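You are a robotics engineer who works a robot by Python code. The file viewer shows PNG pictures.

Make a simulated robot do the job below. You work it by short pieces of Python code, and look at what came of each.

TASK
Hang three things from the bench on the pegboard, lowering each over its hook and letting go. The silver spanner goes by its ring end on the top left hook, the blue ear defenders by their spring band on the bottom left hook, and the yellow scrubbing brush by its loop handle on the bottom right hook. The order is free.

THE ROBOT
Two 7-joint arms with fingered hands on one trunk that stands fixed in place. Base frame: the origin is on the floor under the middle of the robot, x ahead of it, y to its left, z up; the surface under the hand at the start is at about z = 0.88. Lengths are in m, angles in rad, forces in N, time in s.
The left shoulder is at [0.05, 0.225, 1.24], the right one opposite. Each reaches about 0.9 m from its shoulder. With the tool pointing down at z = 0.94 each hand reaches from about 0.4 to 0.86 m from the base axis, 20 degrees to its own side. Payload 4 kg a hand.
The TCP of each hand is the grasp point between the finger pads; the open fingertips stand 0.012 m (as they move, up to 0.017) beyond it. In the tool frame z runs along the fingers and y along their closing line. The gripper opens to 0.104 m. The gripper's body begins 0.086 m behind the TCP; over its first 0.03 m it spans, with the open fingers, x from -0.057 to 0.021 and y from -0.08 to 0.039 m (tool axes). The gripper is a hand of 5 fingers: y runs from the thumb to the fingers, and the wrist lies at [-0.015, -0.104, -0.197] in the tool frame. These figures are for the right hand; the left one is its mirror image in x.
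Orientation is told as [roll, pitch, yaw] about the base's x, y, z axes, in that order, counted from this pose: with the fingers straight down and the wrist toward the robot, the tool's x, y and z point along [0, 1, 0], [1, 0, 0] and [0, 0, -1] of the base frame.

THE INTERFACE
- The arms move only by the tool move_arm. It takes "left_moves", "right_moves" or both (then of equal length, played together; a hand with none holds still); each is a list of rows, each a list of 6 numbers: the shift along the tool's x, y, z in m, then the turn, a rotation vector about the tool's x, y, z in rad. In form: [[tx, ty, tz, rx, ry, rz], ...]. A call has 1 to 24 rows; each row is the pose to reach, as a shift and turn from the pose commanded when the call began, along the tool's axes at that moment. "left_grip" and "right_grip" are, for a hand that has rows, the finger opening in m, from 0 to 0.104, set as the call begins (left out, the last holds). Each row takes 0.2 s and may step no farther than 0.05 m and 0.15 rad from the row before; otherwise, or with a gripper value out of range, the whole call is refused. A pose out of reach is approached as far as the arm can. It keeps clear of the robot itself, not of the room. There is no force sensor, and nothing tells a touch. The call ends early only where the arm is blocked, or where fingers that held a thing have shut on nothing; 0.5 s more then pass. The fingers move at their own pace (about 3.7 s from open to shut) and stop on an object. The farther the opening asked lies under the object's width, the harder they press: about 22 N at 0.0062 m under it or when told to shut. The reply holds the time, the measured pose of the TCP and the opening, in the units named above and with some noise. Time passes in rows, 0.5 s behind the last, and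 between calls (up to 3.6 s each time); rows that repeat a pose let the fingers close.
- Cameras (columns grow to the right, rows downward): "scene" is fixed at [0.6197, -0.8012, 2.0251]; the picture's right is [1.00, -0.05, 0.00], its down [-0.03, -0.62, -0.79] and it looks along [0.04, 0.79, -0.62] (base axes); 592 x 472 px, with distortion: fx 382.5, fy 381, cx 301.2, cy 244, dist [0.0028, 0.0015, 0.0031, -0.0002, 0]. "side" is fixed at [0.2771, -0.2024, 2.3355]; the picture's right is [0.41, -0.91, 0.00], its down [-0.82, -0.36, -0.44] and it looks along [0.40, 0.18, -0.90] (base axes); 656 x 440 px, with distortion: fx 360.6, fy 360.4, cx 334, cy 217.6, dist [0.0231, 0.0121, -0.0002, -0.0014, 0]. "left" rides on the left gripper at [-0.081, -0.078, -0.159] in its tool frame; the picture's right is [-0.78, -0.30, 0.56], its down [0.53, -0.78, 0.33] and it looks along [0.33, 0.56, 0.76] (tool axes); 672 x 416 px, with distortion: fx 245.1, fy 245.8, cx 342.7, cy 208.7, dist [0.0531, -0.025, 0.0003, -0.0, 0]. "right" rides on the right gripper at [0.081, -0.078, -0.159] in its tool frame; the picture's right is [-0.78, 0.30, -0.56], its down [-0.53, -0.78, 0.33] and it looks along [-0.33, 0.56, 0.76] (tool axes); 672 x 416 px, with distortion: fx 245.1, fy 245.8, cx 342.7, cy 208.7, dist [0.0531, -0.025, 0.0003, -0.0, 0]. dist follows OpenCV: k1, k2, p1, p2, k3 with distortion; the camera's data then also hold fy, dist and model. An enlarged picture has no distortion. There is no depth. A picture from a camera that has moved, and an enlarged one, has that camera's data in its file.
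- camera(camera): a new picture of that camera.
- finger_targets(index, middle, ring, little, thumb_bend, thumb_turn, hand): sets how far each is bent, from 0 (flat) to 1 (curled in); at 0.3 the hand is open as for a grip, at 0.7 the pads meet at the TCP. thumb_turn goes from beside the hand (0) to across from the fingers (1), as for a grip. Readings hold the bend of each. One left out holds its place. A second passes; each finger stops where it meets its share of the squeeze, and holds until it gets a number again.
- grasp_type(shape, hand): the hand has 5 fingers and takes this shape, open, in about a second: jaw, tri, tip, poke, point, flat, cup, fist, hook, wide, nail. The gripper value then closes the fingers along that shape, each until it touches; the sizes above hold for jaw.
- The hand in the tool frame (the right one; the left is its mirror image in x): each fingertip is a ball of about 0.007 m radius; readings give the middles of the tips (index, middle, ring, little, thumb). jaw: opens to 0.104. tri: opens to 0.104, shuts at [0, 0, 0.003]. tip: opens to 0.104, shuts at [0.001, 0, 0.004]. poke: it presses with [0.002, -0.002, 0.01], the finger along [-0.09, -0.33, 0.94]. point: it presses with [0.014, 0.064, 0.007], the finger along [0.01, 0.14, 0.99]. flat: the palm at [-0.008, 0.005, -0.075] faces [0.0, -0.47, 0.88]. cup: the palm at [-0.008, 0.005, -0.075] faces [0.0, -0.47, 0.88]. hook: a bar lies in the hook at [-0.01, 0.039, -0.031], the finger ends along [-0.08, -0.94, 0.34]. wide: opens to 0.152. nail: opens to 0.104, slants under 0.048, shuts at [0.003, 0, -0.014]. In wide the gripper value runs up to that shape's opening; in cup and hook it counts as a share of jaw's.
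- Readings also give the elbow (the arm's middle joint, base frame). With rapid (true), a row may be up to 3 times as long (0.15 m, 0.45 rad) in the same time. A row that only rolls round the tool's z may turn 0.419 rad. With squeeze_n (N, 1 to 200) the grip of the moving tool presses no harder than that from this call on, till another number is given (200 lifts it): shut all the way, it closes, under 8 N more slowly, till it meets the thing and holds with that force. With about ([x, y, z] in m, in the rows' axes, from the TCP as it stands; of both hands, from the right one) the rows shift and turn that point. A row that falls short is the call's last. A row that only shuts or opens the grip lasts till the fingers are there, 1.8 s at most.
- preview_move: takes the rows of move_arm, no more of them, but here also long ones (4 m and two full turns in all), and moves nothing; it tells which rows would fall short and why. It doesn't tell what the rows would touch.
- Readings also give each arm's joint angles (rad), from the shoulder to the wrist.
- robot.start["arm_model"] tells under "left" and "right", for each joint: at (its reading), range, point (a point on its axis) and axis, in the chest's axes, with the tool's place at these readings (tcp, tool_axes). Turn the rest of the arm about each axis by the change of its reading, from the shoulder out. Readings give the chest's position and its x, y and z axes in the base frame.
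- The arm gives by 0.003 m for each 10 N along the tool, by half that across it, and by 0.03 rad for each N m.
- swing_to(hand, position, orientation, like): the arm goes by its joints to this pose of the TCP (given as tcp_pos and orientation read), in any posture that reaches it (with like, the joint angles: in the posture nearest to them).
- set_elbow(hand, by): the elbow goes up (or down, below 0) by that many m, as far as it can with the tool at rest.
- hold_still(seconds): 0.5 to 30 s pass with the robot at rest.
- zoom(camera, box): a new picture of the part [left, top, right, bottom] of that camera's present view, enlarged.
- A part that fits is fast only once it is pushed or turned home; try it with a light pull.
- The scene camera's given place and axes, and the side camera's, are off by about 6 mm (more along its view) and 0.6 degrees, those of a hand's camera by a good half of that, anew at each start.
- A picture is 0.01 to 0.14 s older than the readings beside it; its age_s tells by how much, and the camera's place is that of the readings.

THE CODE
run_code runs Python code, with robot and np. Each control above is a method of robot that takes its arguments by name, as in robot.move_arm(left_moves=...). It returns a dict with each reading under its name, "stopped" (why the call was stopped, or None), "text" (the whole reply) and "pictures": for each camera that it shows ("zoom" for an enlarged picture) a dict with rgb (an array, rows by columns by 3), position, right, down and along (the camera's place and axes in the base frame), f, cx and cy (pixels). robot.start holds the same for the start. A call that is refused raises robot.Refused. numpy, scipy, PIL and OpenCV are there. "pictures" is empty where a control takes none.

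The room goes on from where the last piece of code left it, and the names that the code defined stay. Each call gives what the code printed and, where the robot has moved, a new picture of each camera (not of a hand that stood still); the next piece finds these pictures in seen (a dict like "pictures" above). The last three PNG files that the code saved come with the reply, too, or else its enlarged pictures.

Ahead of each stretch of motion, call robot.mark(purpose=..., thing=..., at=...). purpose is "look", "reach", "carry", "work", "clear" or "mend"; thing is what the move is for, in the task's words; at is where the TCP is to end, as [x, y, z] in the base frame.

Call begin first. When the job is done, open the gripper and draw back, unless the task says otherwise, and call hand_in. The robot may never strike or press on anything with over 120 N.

Request:
begin()

```text
The code runs in /workdir/runs/start0.
t: 0.0
left_tcp_pos: [0.4158, 0.1993, 1.6365]
left_orientation: [0.0, 0.0, 0.113]
left_finger_gap: 0.1036
left_shape: jaw
left_bend: [0.3, 0.3, 0.3, 0.3, 0.3, 0.97]
left_fingertips: [[-0.0056, 0.0582, 0.0035], [0.0114, 0.0584, 0.0045], [0.0282, 0.0604, -0.0004], [0.0429, 0.0574, -0.0181], [-0.0006, -0.0595, 0.0021]]
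left_joint angles: [2.786, 0.319, -1.735, 0.74, 1.864, -2.011, 0.513]
left_elbow: [0.1725, 0.3149, 1.5549]
right_tcp_pos: [0.3754, -0.108, 1.6359]
right_orientation: [-0.002, -0.001, 0.113]
right_finger_gap: 0.1037
right_shape: jaw
right_bend: [0.3, 0.3, 0.3, 0.3, 0.3, 0.97]
right_fingertips: [[0.0062, 0.0581, 0.0032], [-0.0112, 0.0591, 0.0038], [-0.0276, 0.0589, -0.0001], [-0.0434, 0.0566, -0.0186], [-0.0002, -0.0587, 0.0017]]
right_joint angles: [2.773, 0.253, -1.55, 0.813, 1.941, -2.011, 0.579]
right_elbow: [0.1756, -0.293, 1.5604]
chest position: [-0.0003, -0.0007, 1.24]
chest axes: [[1.0, 0.0, 0.0], [0.0, 1.0, 0.0], [0.0, 0.0, 1.0]]
at 0 s; pictures: scene, right, left, side
```

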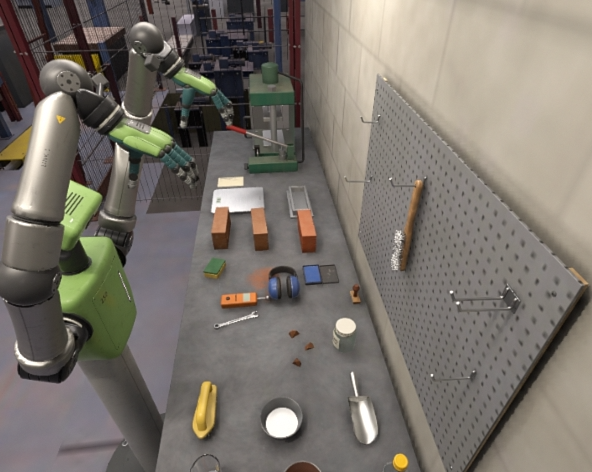

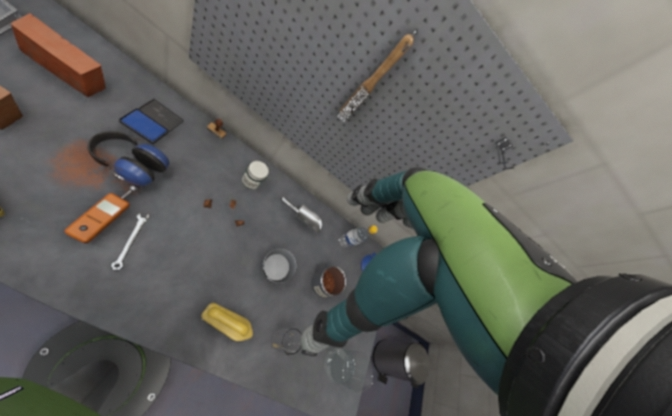

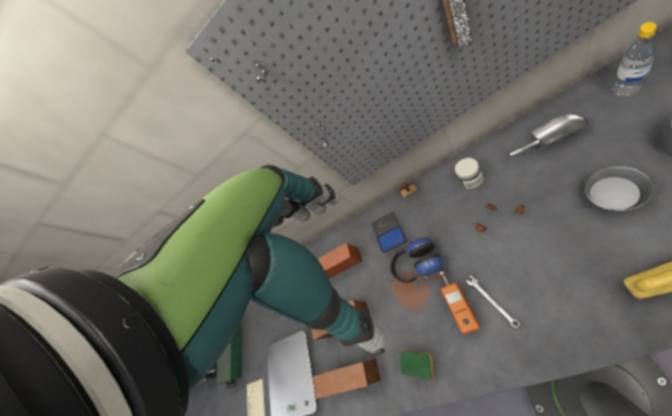

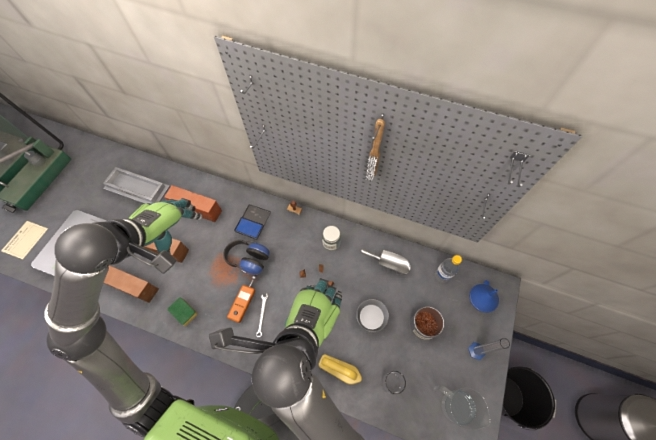

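```python
import pprint
s=robot.start
for k,v in s.items():
    if k not in('pictures','text'): print(k, v)
for k,p in s['pictures'].items():
    print(k,{a:(b if a!='rgb' else b.shape) for a,b in p.items()})
print([m for m in dir(robot) if not m.startswith('_')])
```

```text
stopped None
t 0.0
left_tcp_pos [0.4158, 0.1993, 1.6365]
left_orientation [0.0, 0.0, 0.113]
left_finger_gap 0.1036
left_shape jaw
left_bend [0.3, 0.3, 0.3, 0.3, 0.3, 0.97]
left_fingertips [[-0.0056, 0.0582, 0.0035], [0.0114, 0.0584, 0.0045], [0.0282, 0.0604, -0.0004], [0.0429, 0.0574, -0.0181], [-0.0006, -0.0595, 0.0021]]
left_joint angles [2.786, 0.319, -1.735, 0.74, 1.864, -2.011, 0.513]
left_elbow [0.1725, 0.3149, 1.5549]
right_tcp_pos [0.3754, -0.108, 1.6359]
right_orientation [-0.002, -0.001, 0.113]
right_finger_gap 0.1037
right_shape jaw
right_bend [0.3, 0.3, 0.3, 0.3, 0.3, 0.97]
right_fingertips [[0.0062, 0.0581, 0.0032], [-0.0112, 0.0591, 0.0038], [-0.0276, 0.0589, -0.0001], [-0.0434, 0.0566, -0.0186], [-0.0002, -0.0587, 0.0017]]
right_joint angles [2.773, 0.253, -1.55, 0.813, 1.941, -2.011, 0.579]
right_elbow [0.1756, -0.293, 1.5604]
chest position [-0.0003, -0.0007, 1.24]
chest axes [[1.0, 0.0, 0.0], [0.0, 1.0, 0.0], [0.0, 0.0, 1.0]]
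arm_model {'left': {'at': [2.78537, 0.31957, -1.73573, 0.73932, 1.86419, -2.0101, 0.51295], 'range': [[-1.15192, 2.96706], [-0.40143, 2.56563], [-2.56563, 2.56563], [0.03491, 2.51327], [-2.86234, 2.86234], [-2.00713, 2.00713], [-3.00197, 3.00197]], 'point': [[0.05, 0.155, 0.0], [0.05, 0.225, 0.0], [0.0848, 0.258, 0.0934], [0.1711, 0.3162, 0.3161], [0.2162, 0.2922, 0.4106], [0.3107, 0.2027, 0.5935], [0.3436, 0.2065, 0.5496]], 'axis': [[0.0, -1.0, 0.0], [-0.9372, 0.0, 0.3488], [-0.3311, -0.3142, -0.8897], [0.9065, 0.1558, -0.3924], [-0.4211, 0.3987, -0.8147], [-0.2905, -0.9102, -0.2953], [-0.5986, -0.068, 0.7982]], 'slides': [False, False, False, False, False, False, False], 'tcp': [0.4163, 0.1996, 0.3963], 'tool_axes': [[-0.1133, 0.9936, -0.0003], [0.9936, 0.1133, 0.0007], [0.0008, -0.0003, -1.0]]}, 'right': {'at': [2.77368, 0.25307, -1.5502, 0.81402, 1.94133, -2.0101, 0.57945], 'range': [[-1.15192, 2.96706], [-0.40143, 2.56563], [-2.56563, 2.56563], [0.03491, 2.51327], [-2.86234, 2.86234], [-2.00713, 2.00713], [-3.00197, 3.00197]], 'point': [[0.05, -0.155, 0.0], [0.05, -0.225, 0.0], [0.0866, -0.2513, 0.0949], [0.1733, -0.2933, 0.321], [0.2081, -0.2541, 0.4148], [0.2733, -0.1347, 0.5933], [0.3062, -0.131, 0.5494]], 'axis': [[0.0, -1.0, 0.0], [0.9331, 0.0, -0.3597], [0.3482, -0.2504, 0.9033], [-0.9347, -0.02, 0.3548], [0.2906, 0.5318, 0.7955], [0.5291, -0.782, 0.3295], [0.598, 0.0682, -0.7986]], 'slides': [False, False, False, False, False, False, False], 'tcp': [0.3754, -0.108, 0.3961], 'tool_axes': [[-0.1132, 0.9936, 0.0001], [0.9936, 0.1132, 0.0001], [0.0001, 0.0001, -1.0]]}}
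scene {'position': array([ 0.6197, -0.8012,  2.0251]), 'right': array([ 0.9986, -0.0538,  0.    ]), 'down': array([-0.0332, -0.6163, -0.7868]), 'along': array([ 0.0423,  0.7857, -0.6171]), 'f': 382.5, 'cx': 301.2, 'cy': 244.0, 'fy': 381.0, 'dist': array([ 0.0028,  0.0015,  0.0031, -0.0002,  0.    ]), 'model': 'radial', 'age_s': 0.094, 'rgb': (472, 592, 3)}
right {'position': array([ 0.29  , -0.0363,  1.7952]), 'right': array([ 0.3821, -0.7373,  0.5571]), 'down': array([-0.7113, -0.6195, -0.332 ]), 'along': array([ 0.59  , -0.2694, -0.7611]), 'f': 245.1, 'cx': 342.7, 'cy': 208.7, 'fy': 245.8, 'dist': array([ 0.0531, -0.025 ,  0.0003, -0.    ,  0.    ]), 'model': 'radial', 'age_s': 0.043, 'rgb': (416, 672, 3)}
left {'position': array([0.3501, 0.1101, 1.7953]), 'right': array([-0.2059, -0.8056, -0.5556]), 'down': array([-0.8321,  0.4429, -0.3338]), 'along': array([ 0.515 ,  0.3936, -0.7615]), 'f': 245.1, 'cx': 342.7, 'cy': 208.7, 'fy': 245.8, 'dist': array([ 0.0531, -0.025 ,  0.0003, -0.    ,  0.    ]), 'model': 'radial', 'age_s': 0.025, 'rgb': (416, 672, 3)}
side {'position': array([ 0.2771, -0.2024,  2.3355]), 'right': array([ 0.4054, -0.9141,  0.    ]), 'down': array([-0.8216, -0.3643, -0.4385]), 'along': array([ 0.4008,  0.1777, -0.8987]), 'f': 360.6, 'cx': 334.0, 'cy': 217.6, 'fy': 360.4, 'dist': array([ 0.0231,  0.0121, -0.0002, -0.0014,  0.    ]), 'model': 'radial', 'age_s': 0.077, 'rgb': (440, 656, 3)}
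['Refused', 'start']
at 0 s; pictures: none, as the robot has not moved
```

```python
from PIL import Image
import cv2, os
print(os.getcwd())
Z={}
def zoom(name,cam,box,save=True):
    r=robot.zoom(camera=cam,box=box)
    p=r['pictures']['zoom']; Z[name]=p
    if save: Image.fromarray(p['rgb']).save(name+'.png')
    print(name,p['rgb'].shape,{a:b for a,b in p.items() if a in('f','fy','cx','cy')})
    return p
zoom('sp_scene','scene',[200,295,275,345])
zoom('sp_side','side',[230,283,296,345])
zoom('ear_scene','scene',[250,255,320,311])
```

```text
/workdir/runs/start0
sp_scene (476, 592, 3) {'f': 3021.5, 'cx': 798.5, 'cy': -362.9}
sp_side (444, 656, 3) {'f': 2587.9, 'cx': 835.3, 'cy': -468.1}
ear_scene (476, 592, 3) {'f': 3234.9, 'cx': 433.1, 'cy': -92.4}
at 0 s; pictures: sp_scene.png, sp_side.png, ear_scene.png
```

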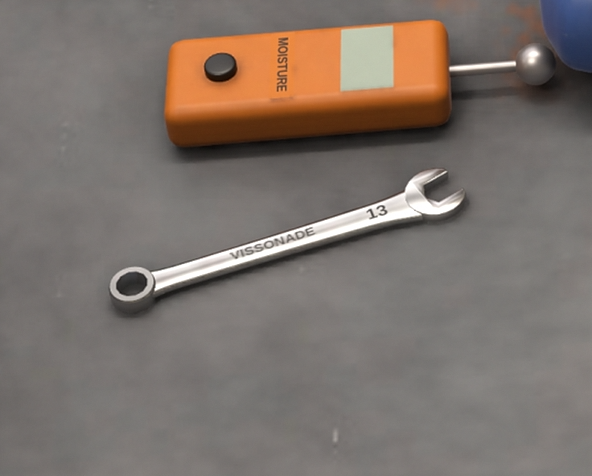

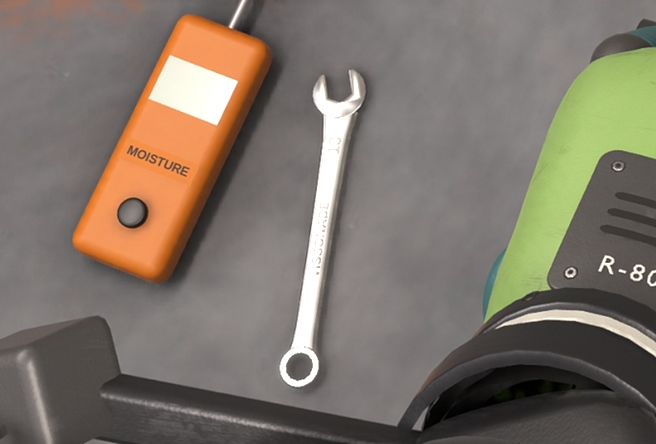

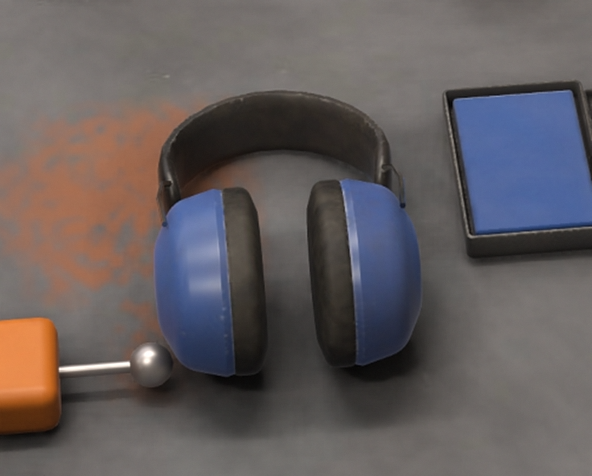

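```python
zoom('ear_side','side',[210,230,285,285])
zoom('br_scene','scene',[165,375,245,443])
zoom('br_side','side',[308,345,374,392])
```

```text
ear_side (444, 656, 3) {'f': 2914.2, 'cx': 1024.4, 'cy': -100.3}
br_scene (476, 592, 3) {'f': 2688.9, 'cx': 969.8, 'cy': -920.0}
br_side (444, 656, 3) {'f': 3444.6, 'cx': 260.6, 'cy': -1213.7}
at 0 s; pictures: ear_side.png, br_scene.png, br_side.png
```

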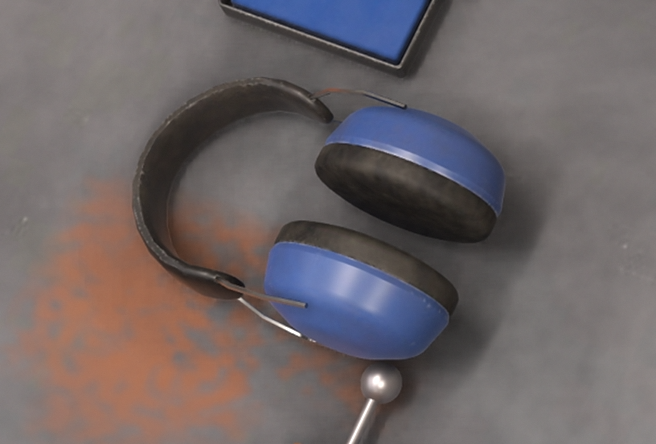

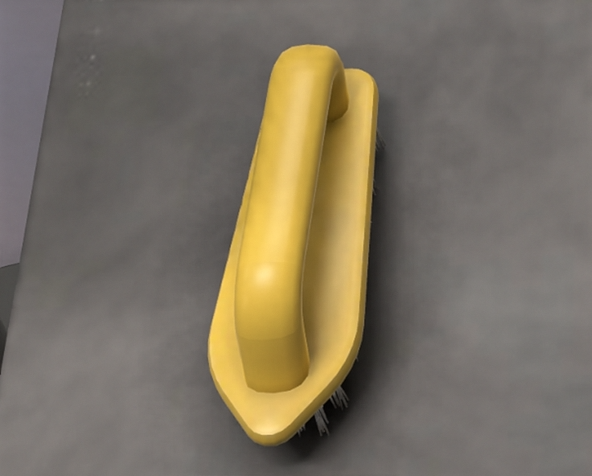

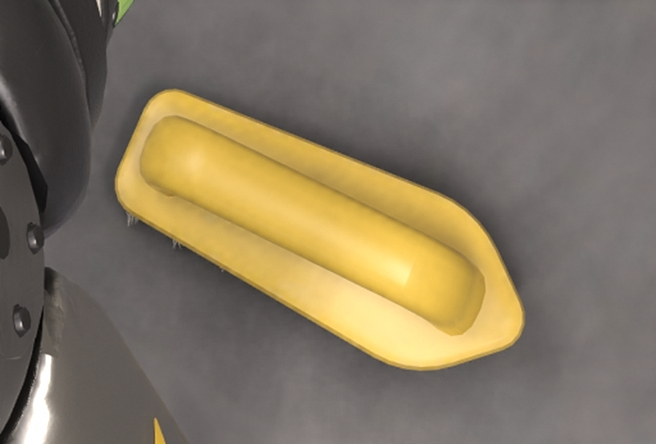

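```python
zoom('tl_scene','scene',[348,100,398,140])
zoom('bl_scene','scene',[333,160,383,200])
zoom('brh_scene','scene',[420,350,486,402])
```

```text
tl_scene (476, 592, 3) {'f': 4507.6, 'cx': -551.7, 'cy': 1709.9}
bl_scene (476, 592, 3) {'f': 4517.0, 'cx': -375.8, 'cy': 998.7}
brh_scene (476, 592, 3) {'f': 3436.6, 'cx': -1064.3, 'cy': -946.0}
at 0 s; pictures: tl_scene.png, bl_scene.png, brh_scene.png
```

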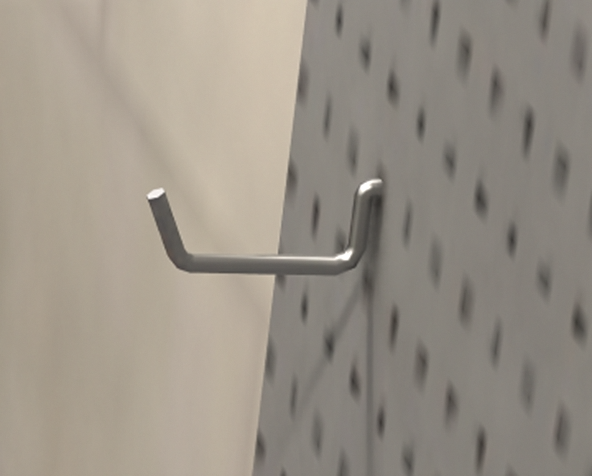

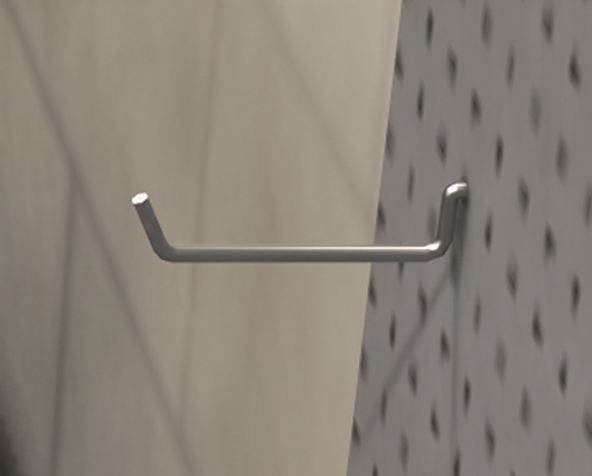

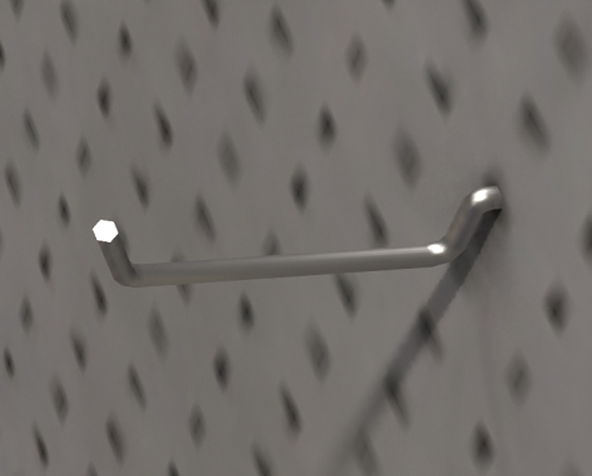

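```python
zoom('tl_side','side',[220,66,276,104])
zoom('bl_side','side',[230,118,286,156])
zoom('brh_side','side',[457,188,513,226])
```

```text
tl_side (444, 656, 3) {'f': 4228.7, 'cx': 1329.2, 'cy': 1768.4}
bl_side (444, 656, 3) {'f': 4219.8, 'cx': 1213.6, 'cy': 1162.5}
brh_side (444, 656, 3) {'f': 4219.8, 'cx': -1433.5, 'cy': 345.7}
at 0 s; pictures: tl_side.png, bl_side.png, brh_side.png
```

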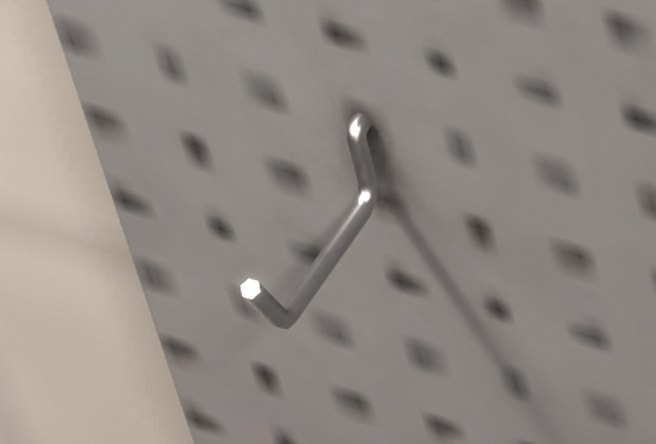

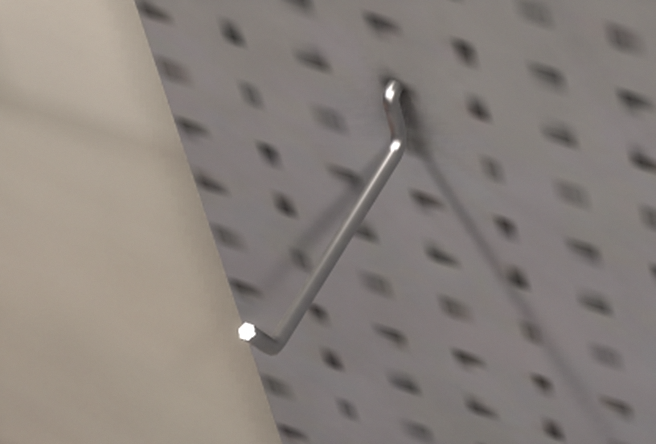

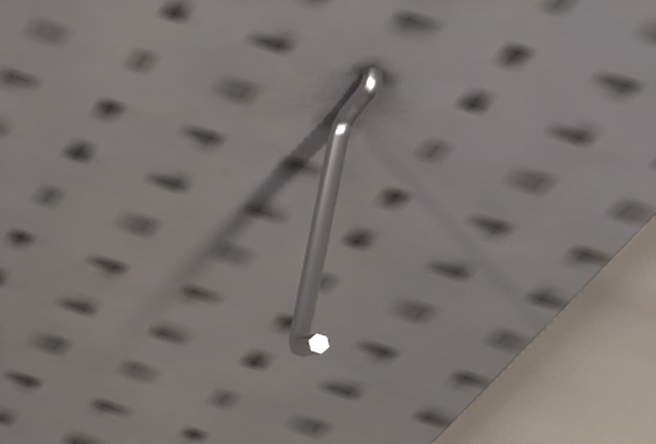

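```python
np.set_printoptions(precision=4,suppress=True,linewidth=150)
def ray(p,uv):
    fx=p['f']; fy=p.get('fy',fx)
    x=(uv[0]-p['cx'])/fx; y=(uv[1]-p['cy'])/fy
    if p.get('dist') is not None:
        K=np.array([[fx,0,p['cx']],[0,fy,p['cy']],[0,0,1]])
        x,y=cv2.undistortPoints(np.array([[uv]],float),K,np.array(p['dist']))[0,0]
    d=x*np.array(p['right'])+y*np.array(p['down'])+np.array(p['along'])
    return np.array(p['position'],float),d/np.linalg.norm(d)
def proj(p,X):
    X=np.atleast_2d(X)-p['position']
    c=np.stack([X@p['right'],X@p['down'],X@p['along']],1)
    fx=p['f']; fy=p.get('fy',fx)
    K=np.array([[fx,0,p['cx']],[0,fy,p['cy']],[0,0,1]])
    d=np.array(p['dist'],float) if p.get('dist') is not None else np.zeros(5)
    return cv2.projectPoints(c,np.zeros(3),np.zeros(3),K,d)[0][:,0]
def tri(obs):
    A=np.zeros((3,3));b=np.zeros(3);R=[]
    for n,uv in obs:
        o,d=ray(Z[n] if isinstance(n,str) else n,uv); M=np.eye(3)-np.outer(d,d);A+=M;b+=M@o;R.append((o,d,M))
    X=np.linalg.solve(A,b)
    return X,np.array([np.linalg.norm(M@(X-o)) for o,d,M in R])
def onz(n,uv,z):
    o,d=ray(Z[n] if isinstance(n,str) else n,uv);return o+d*(z-o[2])/d[2]
P={'tl_tip':[('tl_scene',(155,194)),('tl_side',(250,289))],
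'tl_bend':[('tl_scene',(185,263)),('tl_side',(286,319))],
'tl_root':[('tl_scene',(349,265)),('tl_side',(367,199))],
'bl_tip':[('bl_scene',(140,199)),('bl_side',(247,331))],
'bl_bend':[('bl_scene',(166,254)),('bl_side',(275,346))],
'bl_root':[('bl_scene',(438,252)),('bl_side',(398,147))],
'br_tip':[('brh_scene',(105,231)),('brh_side',(318,343))],
'br_bend':[('brh_scene',(128,276)),('brh_side',(301,345))],
'br_root':[('brh_scene',(443,254)),('brh_side',(341,129))],
'ring':[('sp_scene',(131,285)),('sp_side',(299,367))],
'jaw1':[('sp_scene',(445,171)),('sp_side',(324,75))],
'jaw2':[('sp_scene',(464,192)),('sp_side',(352,69))],
'ball':[('ear_scene',(151,365)),('ear_side',(381,383))],
'button':[('sp_scene',(221,63)),('sp_side',(131,212))],
'brtip':[('br_scene',(266,435)),('br_side',(520,333))],
}
for k,o in P.items(): print(k,*tri(o))
print({k:v for k,v in Z['tl_side'].items() if k!='rgb'})
zoom('tl_left','left',[232,52,288,90]);zoom('bl_left','left',[294,115,350,153]);zoom('sp_left','left',[440,265,540,340])
```

```text
tl_tip [0.8524 0.3216 1.617 ] [0.0091 0.0091]
tl_bend [0.862  0.3223 1.5988] [0.0092 0.0092]
tl_root [0.9055 0.3259 1.5959] [0.0092 0.0092]
bl_tip [0.8179 0.3205 1.4168] [0.0083 0.0083]
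bl_bend [0.8267 0.3209 1.399 ] [0.0081 0.0081]
bl_root [0.9054 0.3266 1.3936] [0.0089 0.0089]
br_tip [ 0.8758 -0.4116  1.4002] [0.0049 0.0049]
br_bend [ 0.8843 -0.4116  1.3833] [0.005 0.005]
br_root [ 0.9536 -0.4074  1.3785] [0.0054 0.0054]
ring [0.3522 0.1422 0.9081] [0.0046 0.0046]
jaw1 [0.496  0.2066 0.906 ] [0.0054 0.0054]
jaw2 [0.5056 0.1945 0.9039] [0.0053 0.0053]
ball [0.5389 0.2669 0.9149] [0.0062 0.0062]
button [0.3853 0.257  0.9353] [0.0058 0.0058]
brtip [ 0.3605 -0.2713  0.9237] [0.0034 0.0034]
{'position': array([ 0.2771, -0.2024,  2.3355]), 'right': array([ 0.4054, -0.9141,  0.    ]), 'down': array([-0.8216, -0.3643, -0.4385]), 'along': array([ 0.4008,  0.1777, -0.8987]), 'f': 4228.7, 'cx': 1329.2, 'cy': 1768.4, 'age_s': 0.077}
tl_left (416, 672, 3) {'f': 2746.3, 'cx': 1246.1, 'cy': 1719.9}
bl_left (416, 672, 3) {'f': 2721.4, 'cx': 564.7, 'cy': 1029.8}
sp_left (416, 672, 3) {'f': 1381.6, 'cx': -476.3, 'cy': -308.6}
at 0 s; pictures: tl_left.png, bl_left.png, sp_left.png
```

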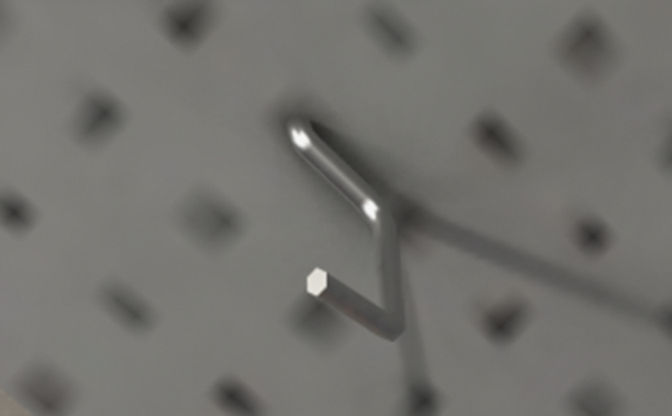

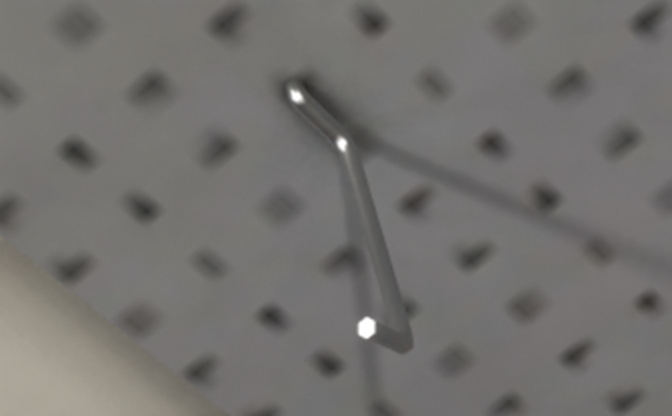

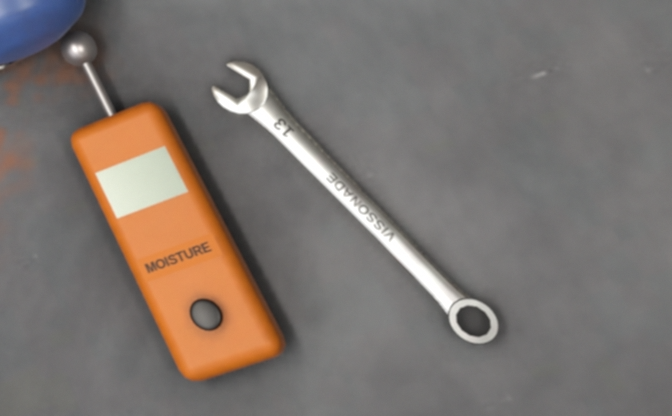

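```python
zoom('sp_right','right',[60,175,200,280]);zoom('br_right','right',[185,290,270,350]);zoom('tr_right','right',[470,120,580,180])
```

```text
sp_right (416, 672, 3) {'f': 990.2, 'cx': 1175.5, 'cy': 133.8}
br_right (416, 672, 3) {'f': 1727.0, 'cx': 1131.9, 'cy': -559.3}
tr_right (416, 672, 3) {'f': 1558.2, 'cx': -796.3, 'cy': 573.5}
at 0 s; pictures: sp_right.png, br_right.png, tr_right.png
```

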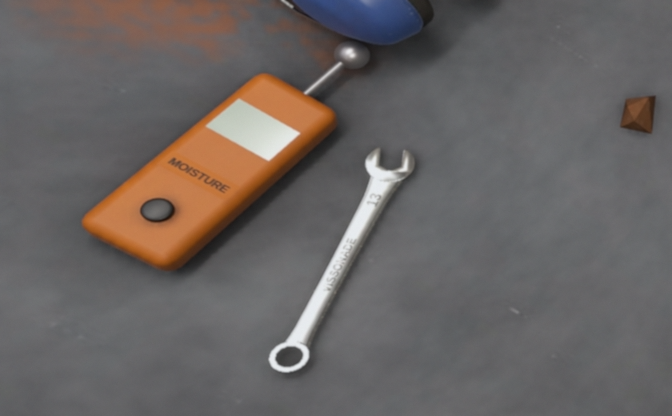

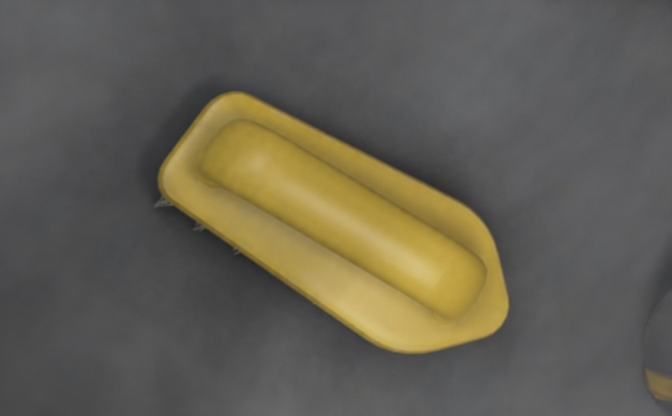

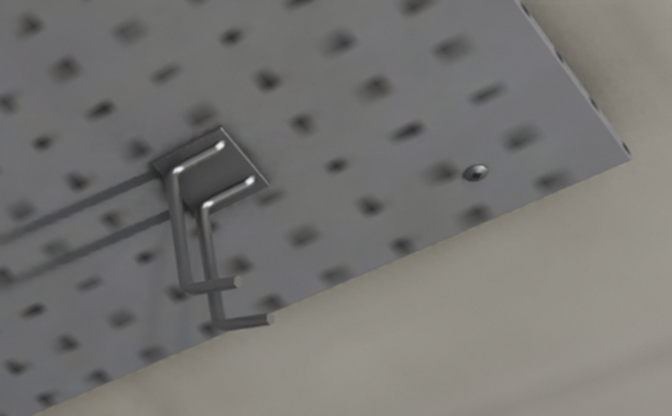

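```python
zoom('tr_scene','scene',[440,245,592,345]);zoom('tr_side','side',[490,120,590,192]);zoom('mid_scene','scene',[380,165,430,205])
```

```text
tr_scene (476, 592, 3) {'f': 1491.5, 'cx': -540.1, 'cy': 40.5}
tr_side (444, 656, 3) {'f': 2228.1, 'cx': -933.5, 'cy': 599.9}
mid_scene (476, 592, 3) {'f': 4517.0, 'cx': -931.1, 'cy': 939.4}
at 0 s; pictures: tr_scene.png, tr_side.png, mid_scene.png
```

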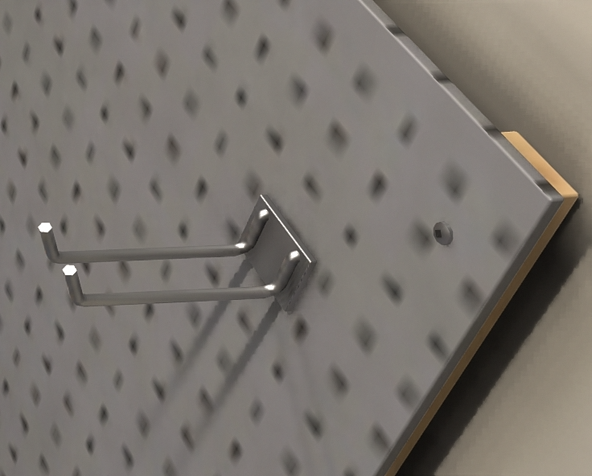

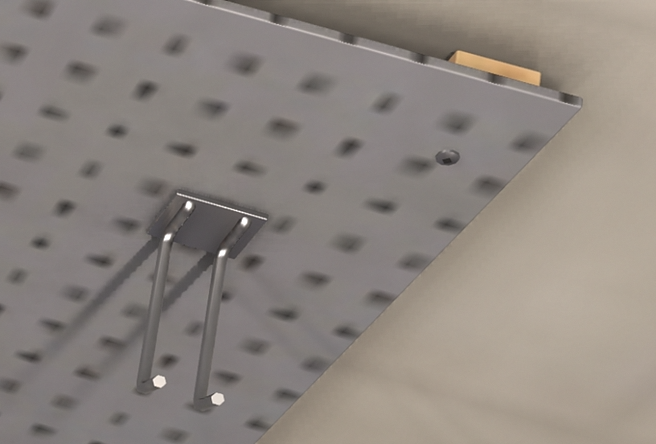

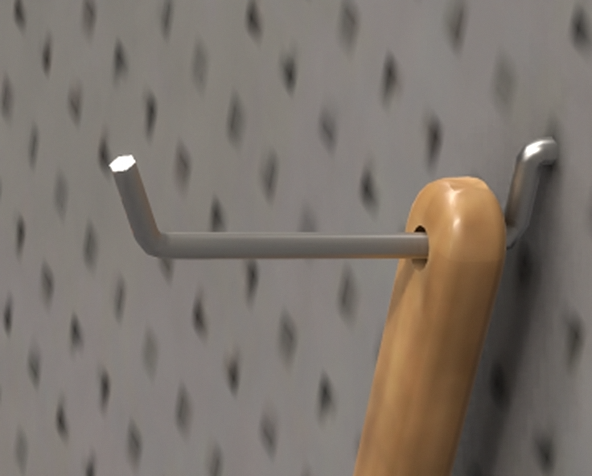

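```python
zoom('mid_side','side',[350,108,410,152]);zoom('mid_right','right',[380,15,440,65]);zoom('ear_left','left',[365,200,475,290])
```

```text
mid_side (444, 656, 3) {'f': 3646.8, 'cx': -137.0, 'cy': 1106.5}
mid_right (416, 672, 3) {'f': 2108.1, 'cx': -231.5, 'cy': 1624.9}
ear_left (416, 672, 3) {'f': 1142.6, 'cx': -20.0, 'cy': 40.1}
at 0 s; pictures: mid_side.png, mid_right.png, ear_left.png
```

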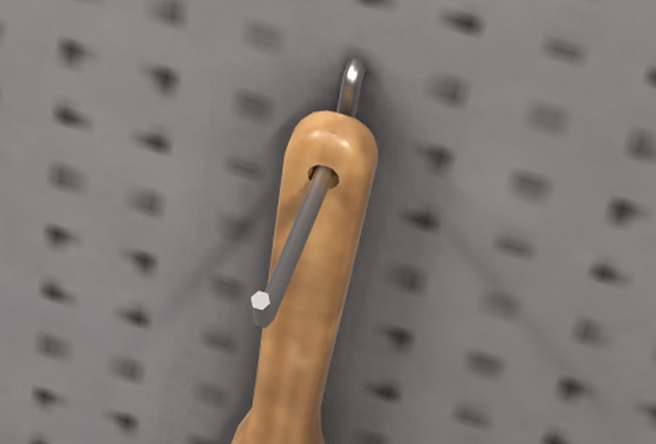

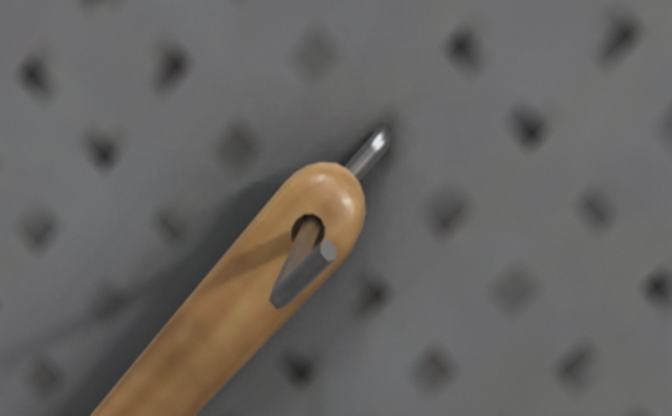

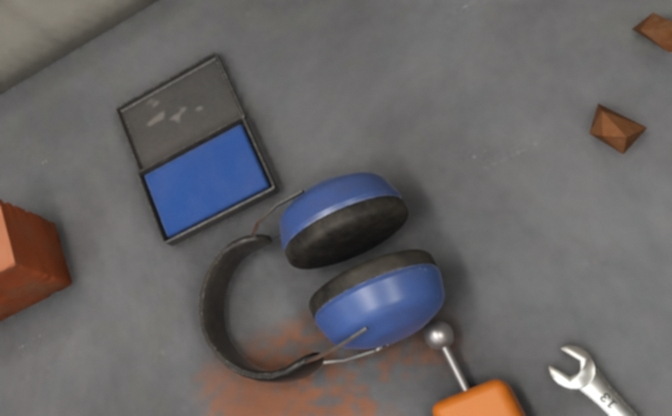

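```python
zoom('rh_scene','scene',[95,105,215,200]);zoom('lh_scene','scene',[150,55,250,135]);zoom('lh_side','side',[120,185,220,280])
```

```text
rh_scene (476, 592, 3) {'f': 1886.3, 'cx': 1017.3, 'cy': 692.8}
lh_scene (476, 592, 3) {'f': 2253.8, 'cx': 893.1, 'cy': 1122.7}
lh_side (444, 656, 3) {'f': 1688.6, 'cx': 1089.0, 'cy': 152.2}
at 0 s; pictures: rh_scene.png, lh_scene.png, lh_side.png
```

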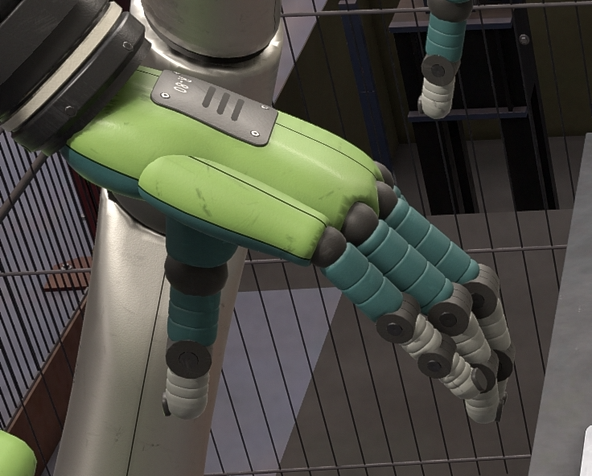

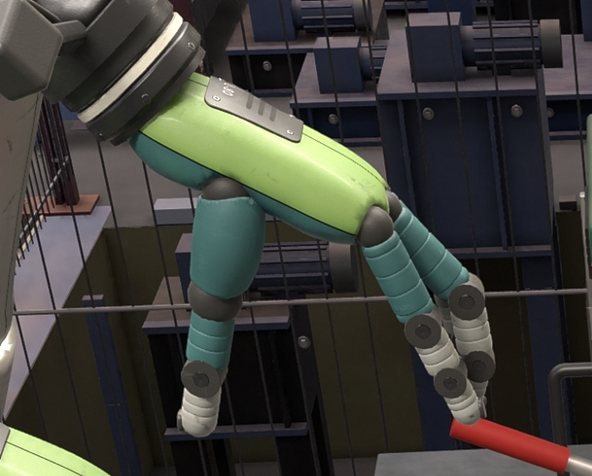

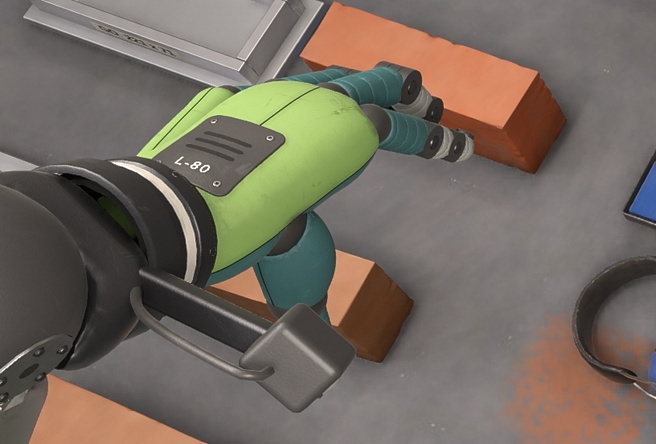

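```python
zoom('f_left','left',[220,160,450,370]);zoom('f_right','right',[240,160,470,370]);zoom('bot_left','left',[570,10,672,110])
```

```text
f_left (416, 672, 3) {'f': 494.0, 'cx': 351.0, 'cy': 97.6}
f_right (416, 672, 3) {'f': 494.0, 'cx': 311.9, 'cy': 97.6}
bot_left (416, 672, 3) {'f': 930.6, 'cx': -731.5, 'cy': 779.7}
at 0 s; pictures: f_left.png, f_right.png, bot_left.png
```

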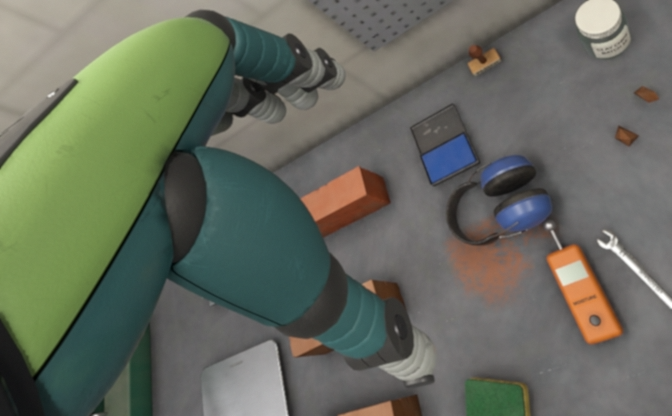

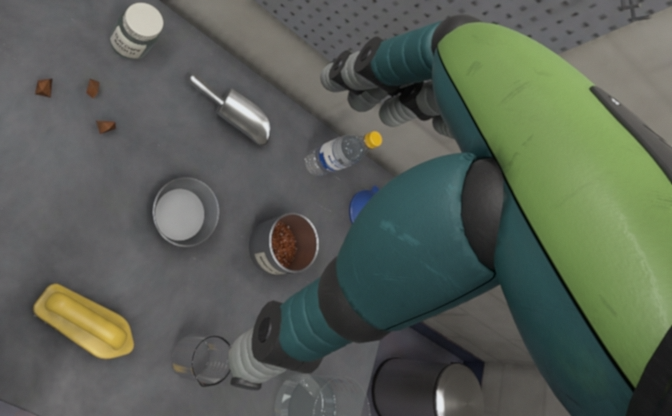

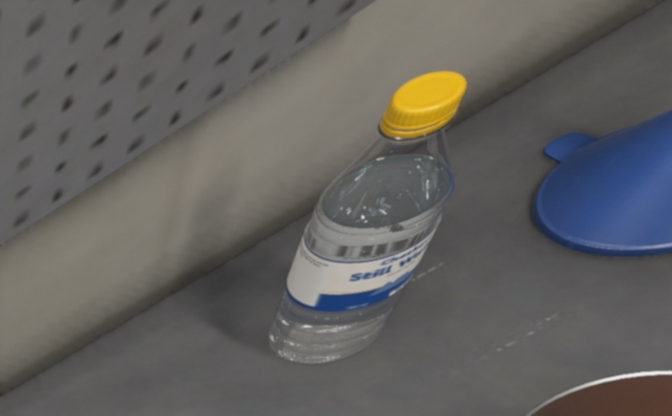

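```python
zoom('bot_scene','scene',[335,405,420,472]);zoom('bot_side','side',[410,240,490,294]);zoom('bot_right','right',[320,205,400,255])
```

```text
bot_scene (476, 592, 3) {'f': 2671.8, 'cx': -235.5, 'cy': -1117.6}
bot_side (444, 656, 3) {'f': 2966.4, 'cx': -624.2, 'cy': -184.2}
bot_right (416, 672, 3) {'f': 2050.3, 'cx': 192.0, 'cy': 30.3}
at 0 s; pictures: bot_scene.png, bot_side.png, bot_right.png
```

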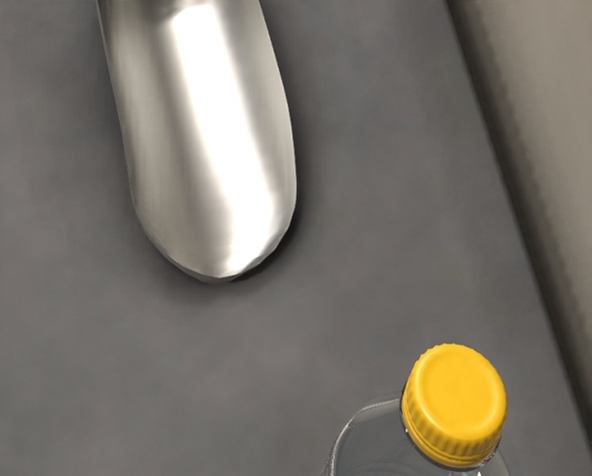

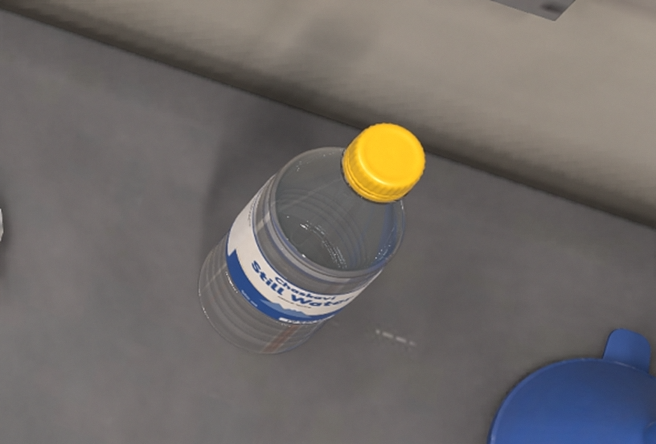

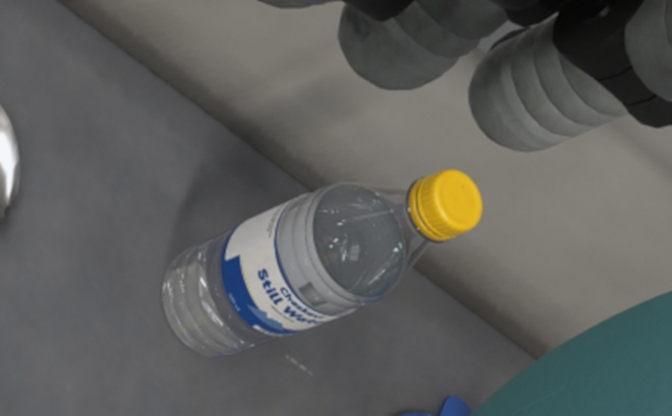

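```python
from scipy.spatial.transform import Rotation as Rot
from scipy.optimize import least_squares
R0=np.array([[0,1,0],[1,0,0],[0,0,-1.]]).T
def Rof(rpy): return Rot.from_euler('xyz',rpy).as_matrix()@R0
def rpyof(R): return Rot.from_matrix(R@R0.T).as_euler('xyz')
def camof(n): return n.split('_')[-1]
P['tl_tip'].append(('tl_left',(317,282)));P['tl_bend'].append(('tl_left',(394,329)));P['tl_root'].append(('tl_left',(383,219)))
P['bl_tip'].append(('bl_left',(366,327.5)));P['bl_bend'].append(('bl_left',(403,343)));P['bl_root'].append(('bl_left',(348,147)))
P['ring']+=[('sp_left',(473.5,320.5)),('sp_right',(289,357))]
P['jaw1']+=[('sp_left',(213,88)),('sp_right',(379,148))]
P['jaw2']+=[('sp_left',(229,65)),('sp_right',(406,149))]
P['ball']+=[('sp_left',(78.5,48.5)),('sp_right',(351.5,55)),('ear_left',(438.5,335.5))]
P['button']+=[('sp_left',(205,314)),('sp_right',(156,210))]
P['trA']=[('tr_scene',(45.5,228)),('tr_side',(159,382)),('tr_right',(238,282))]
P['trB']=[('tr_scene',(69,270.5)),('tr_side',(217.5,399)),('tr_right',(270,319))]
P['screw']=[('tr_scene',(443,233)),('tr_side',(447,157)),('tr_right',(475.5,172.5))]
P['mid']=[('mid_scene',(122,163)),('mid_side',(260,300)),('mid_right',(328,251))]
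P['cap']=[('bot_scene',(459,391)),('bot_side',(389,154)),('bot_right',(459,201)),('bot_left',(430,91))]
del P['brtip']
def tipw(r,h,i): return np.array(r[h+'_tcp_pos'])+Rof(r[h+'_orientation'])@np.array(r[h+'_fingertips'][i])
K=[] # known points: (img,uv,X,sigma_m)
K.append(('rh_scene',(187,402),tipw(s,'right',4),0.002))
K.append(('lh_scene',(199,421),tipw(s,'left',4),0.002))
K.append(('lh_scene',(467,409),tipw(s,'left',0),0.002))
for n,uv,X,_ in K: print(n,uv,proj(Z[n],X))
for h in('left','right'): print(h,[proj(Z['f_'+h],tipw(s,h,i)) for i in range(5)])
print([proj(Z['bot_right'],tipw(s,'right',i)) for i in range(5)])
CAMS=['scene','side','left','right']
CAL={c:np.zeros(6) for c in CAMS}
def corr(p,c):
    A=np.stack([p['right'],p['down'],p['along']],1)
    U,_,Vt=np.linalg.svd(A);A=U@Vt
    A2=A@Rot.from_rotvec(c[3:]).as_matrix()
    q=dict(p);q['position']=np.array(p['position'])+A@c[:3];q['right'],q['down'],q['along']=A2.T
    return q
def C(n): return corr(Z[n],CAL[camof(n)])
def ang(p,uv,X):
    o,d=ray(p,uv);v=X-o;v/=np.linalg.norm(v)
    e=np.cross(d,v);return e
def BA(P,K,extra=None,sig=0.0005,verbose=True):
    names=list(P);x0=np.concatenate([np.concatenate([CAL[c] for c in CAMS])]+[tri([(C(n),uv) for n,uv in P[k]])[0] for k in names])
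    def res(x):
        cal={c:x[6*i:6*i+6] for i,c in enumerate(CAMS)};X=dict(zip(names,x[24:].reshape(-1,3)));r=[];cc={}
        def g(n):
            if n not in cc: cc[n]=corr(Z[n],cal[camof(n)])
            return cc[n]
        for c in CAMS:
            k=1 if c in('scene','side') else .55
            r+=list(cal[c][:3]/(np.array([.004,.004,.007])*k))+list(cal[c][3:]/(.007*k))
        for k in names:
            for n,uv in P[k]: r+=list(ang(g(n),uv,X[k])/np.hypot(sig,1.0/Z[n]['f']))
        for n,uv,Xk,sg in K: r+=list(ang(g(n),uv,Xk)*np.linalg.norm(Xk-Z[n]['position'])/sg)
        if extra: r+=extra(X)
        return np.array(r)
    o=least_squares(res,x0,loss='soft_l1',f_scale=2)
    cov=np.linalg.inv(o.jac.T@o.jac);sd=np.sqrt(np.diag(cov))
    for i,c in enumerate(CAMS): CAL[c]=o.x[6*i:6*i+6];print(c,CAL[c],sd[6*i:6*i+6])
    X=dict(zip(names,o.x[24:].reshape(-1,3)))
    for i,k in enumerate(names): print(k,X[k],'sd',sd[24+3*i:27+3*i],'res',tri([(C(n),uv) for n,uv in P[k]])[1])
    print('cost',o.cost)
    return X
def extra(X):
    return list((X['tl_root']-X['bl_root'])[:2]/0.001)+[(X['bl_root'][2]-X['br_root'][2])/0.002]
X=BA(P,K,None)
X=BA(P,K,extra)
```

```text
rh_scene (187, 402) [[184.1457 433.9308]]
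lh_scene (199, 421) [[188.1403 462.457 ]]
lh_scene (467, 409) [[454.2874 452.9873]]
left [array([[333.1602,  77.247 ]]), array([[306.3037,  97.7411]]), array([[272.0984, 110.0184]]), array([[223.1844, 120.0817]]), array([[419.8713, 361.3307]])]
right [array([[328.289 ,  73.6666]]), array([[356.7111,  93.0843]]), array([[387.7637, 109.321 ]]), array([[439.7256, 118.9241]]), array([[245.4731, 353.8099]])]
[array([[260.0208, -69.0334]]), array([[377.9843,  11.558 ]]), array([[506.8653,  78.9469]]), array([[722.5282, 118.8038]]), array([[ -83.6983, 1093.6748]])]
scene [-0.0028  0.0031  0.0088 -0.0118 -0.0041 -0.001 ] [0.0026 0.0025 0.0046 0.0025 0.0025 0.0028]
side [ 0.0023 -0.0031 -0.0007 -0.0052  0.0025 -0.0007] [0.0023 0.0025 0.0036 0.0026 0.0024 0.0023]
left [ 0.0004 -0.0002 -0.0022  0.0035  0.0003 -0.0001] [0.0018 0.0018 0.0016 0.0026 0.0027 0.0023]
right [-0.0011  0.0001 -0.0022  0.0027 -0.0018 -0.0021] [0.0018 0.0016 0.0015 0.0027 0.0025 0.0022]
tl_tip [0.8511 0.3209 1.6022] sd [0.0028 0.0029 0.0021] res [0.     0.0001 0.0001]
tl_bend [0.8607 0.3216 1.5837] sd [0.0029 0.0029 0.0022] res [0.0002 0.0001 0.0002]
tl_root [0.9038 0.3242 1.5817] sd [0.0031 0.003  0.0022] res [0.0001 0.0002 0.0002]
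bl_tip [0.8163 0.3189 1.4009] sd [0.0028 0.003  0.0028] res [0.0001 0.0001 0.0001]
bl_bend [0.8251 0.3195 1.3831] sd [0.0029 0.0031 0.0029] res [0.0003 0.0003 0.0004]
bl_root [0.9033 0.3239 1.3783] sd [0.0033 0.0032 0.003 ] res [0.0003 0.0003 0.0001]
br_tip [ 0.8704 -0.4179  1.3996] sd [0.0032 0.0029 0.0029] res [0.0001 0.0001]
br_bend [ 0.8788 -0.418   1.3828] sd [0.0033 0.0029 0.003 ] res [0. 0.]
br_root [ 0.9473 -0.4135  1.378 ] sd [0.0036 0.003  0.0031] res [0. 0.]
ring [0.3474 0.1371 0.8884] sd [0.0024 0.0029 0.0057] res [0.0003 0.0004 0.0005 0.0001]
jaw1 [0.4917 0.203  0.8848] sd [0.0025 0.0032 0.0058] res [0.0002 0.0006 0.0006 0.0004]
jaw2 [0.5013 0.1899 0.884 ] sd [0.0025 0.0031 0.0058] res [0.0003 0.0003 0.001  0.001 ]
ball [0.535  0.2633 0.8938] sd [0.0026 0.0034 0.0058] res [0.     0.0002 0.0001 0.0001 0.0002]
button [0.3802 0.2539 0.9129] sd [0.0024 0.0033 0.0057] res [0.0006 0.0003 0.0003 0.0007]
trA [ 0.8599 -0.4081  1.6037] sd [0.0029 0.0027 0.0022] res [0.0002 0.0003 0.0001]
trB [ 0.861  -0.43    1.6037] sd [0.003  0.0028 0.0022] res [0.     0.0001 0.0001]
screw [ 0.9566 -0.47    1.6601] sd [0.0035 0.003  0.0023] res [0.0001 0.0002 0.0002]
mid [ 0.849  -0.0624  1.6037] sd [0.0027 0.002  0.0019] res [0.     0.0001 0.0001]
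cap [ 0.8582 -0.4398  1.0954] sd [0.0035 0.0033 0.0043] res [0.     0.0003 0.0005 0.0003]
cost 9.904895458443086
scene [-0.0029  0.003   0.0086 -0.0118 -0.0038 -0.0013] [0.0026 0.0023 0.0046 0.0021 0.0024 0.0026]
side [ 0.0022 -0.003  -0.0007 -0.005   0.0026 -0.0008] [0.0023 0.0024 0.0036 0.0025 0.0022 0.0022]
left [ 0.0004 -0.0002 -0.0022  0.0037  0.0001 -0.0002] [0.0018 0.0018 0.0016 0.0026 0.0024 0.0022]
right [-0.0011  0.0001 -0.0022  0.0029 -0.0017 -0.0021] [0.0018 0.0016 0.0014 0.0026 0.0023 0.0021]
tl_tip [0.8512 0.3209 1.6023] sd [0.0028 0.0029 0.002 ] res [0.     0.0001 0.0001]
tl_bend [0.8608 0.3216 1.5839] sd [0.0029 0.0029 0.0021] res [0.0002 0.0001 0.0002]
tl_root [0.9037 0.3242 1.5819] sd [0.0031 0.003  0.0021] res [0.0001 0.0002 0.0002]
bl_tip [0.8164 0.3189 1.401 ] sd [0.0028 0.003  0.0027] res [0.0001 0.0001 0.0001]
bl_bend [0.8253 0.3196 1.3832] sd [0.0028 0.003  0.0028] res [0.0003 0.0003 0.0004]
bl_root [0.9036 0.3241 1.3782] sd [0.0032 0.0031 0.0029] res [0.0003 0.0003 0.0001]
br_tip [ 0.8706 -0.4179  1.3997] sd [0.0031 0.0028 0.0028] res [0.0001 0.0001]
br_bend [ 0.8789 -0.418   1.3829] sd [0.0032 0.0029 0.0029] res [0. 0.]
br_root [ 0.9475 -0.4135  1.3781] sd [0.0036 0.0029 0.0029] res [0. 0.]
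ring [0.3476 0.1371 0.8881] sd [0.0023 0.0026 0.0056] res [0.0003 0.0004 0.0005 0.0001]
jaw1 [0.4919 0.2031 0.8846] sd [0.0024 0.0029 0.0057] res [0.0002 0.0006 0.0006 0.0004]
jaw2 [0.5015 0.19   0.8838] sd [0.0024 0.0029 0.0057] res [0.0003 0.0003 0.001  0.001 ]
ball [0.5353 0.2635 0.8936] sd [0.0024 0.0031 0.0057] res [0.     0.0002 0.0001 0.0001 0.0002]
button [0.3804 0.2541 0.9126] sd [0.0022 0.0031 0.0056] res [0.0006 0.0003 0.0003 0.0007]
trA [ 0.86   -0.4081  1.6038] sd [0.0029 0.0027 0.002 ] res [0.0002 0.0003 0.0001]
trB [ 0.8611 -0.43    1.6038] sd [0.0029 0.0028 0.002 ] res [0.     0.0001 0.0001]
screw [ 0.9567 -0.47    1.6603] sd [0.0035 0.003  0.0021] res [0.0001 0.0002 0.0002]
mid [ 0.8491 -0.0623  1.6039] sd [0.0027 0.0019 0.0018] res [0.     0.0001 0.0001]
cap [ 0.8585 -0.4398  1.0954] sd [0.0034 0.0031 0.0042] res [0.     0.0003 0.0005 0.0003]
cost 9.962529409568193
at 0 s; pictures: none, as the robot has not moved
```

```python
zoom('ear_right','right',[75,125,185,197]);zoom('br_left','left',[600,250,672,310]);zoom('ring_left','left',[495,305,535,335])
```

```text
ear_right (416, 672, 3) {'f': 1448.5, 'cx': 1562.8, 'cy': 483.7}
br_left (416, 672, 3) {'f': 1700.9, 'cx': -1664.5, 'cy': -277.5}
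ring_left (416, 672, 3) {'f': 2763.2, 'cx': -1559.8, 'cy': -1012.6}
at 0 s; pictures: ear_right.png, br_left.png, ring_left.png
```

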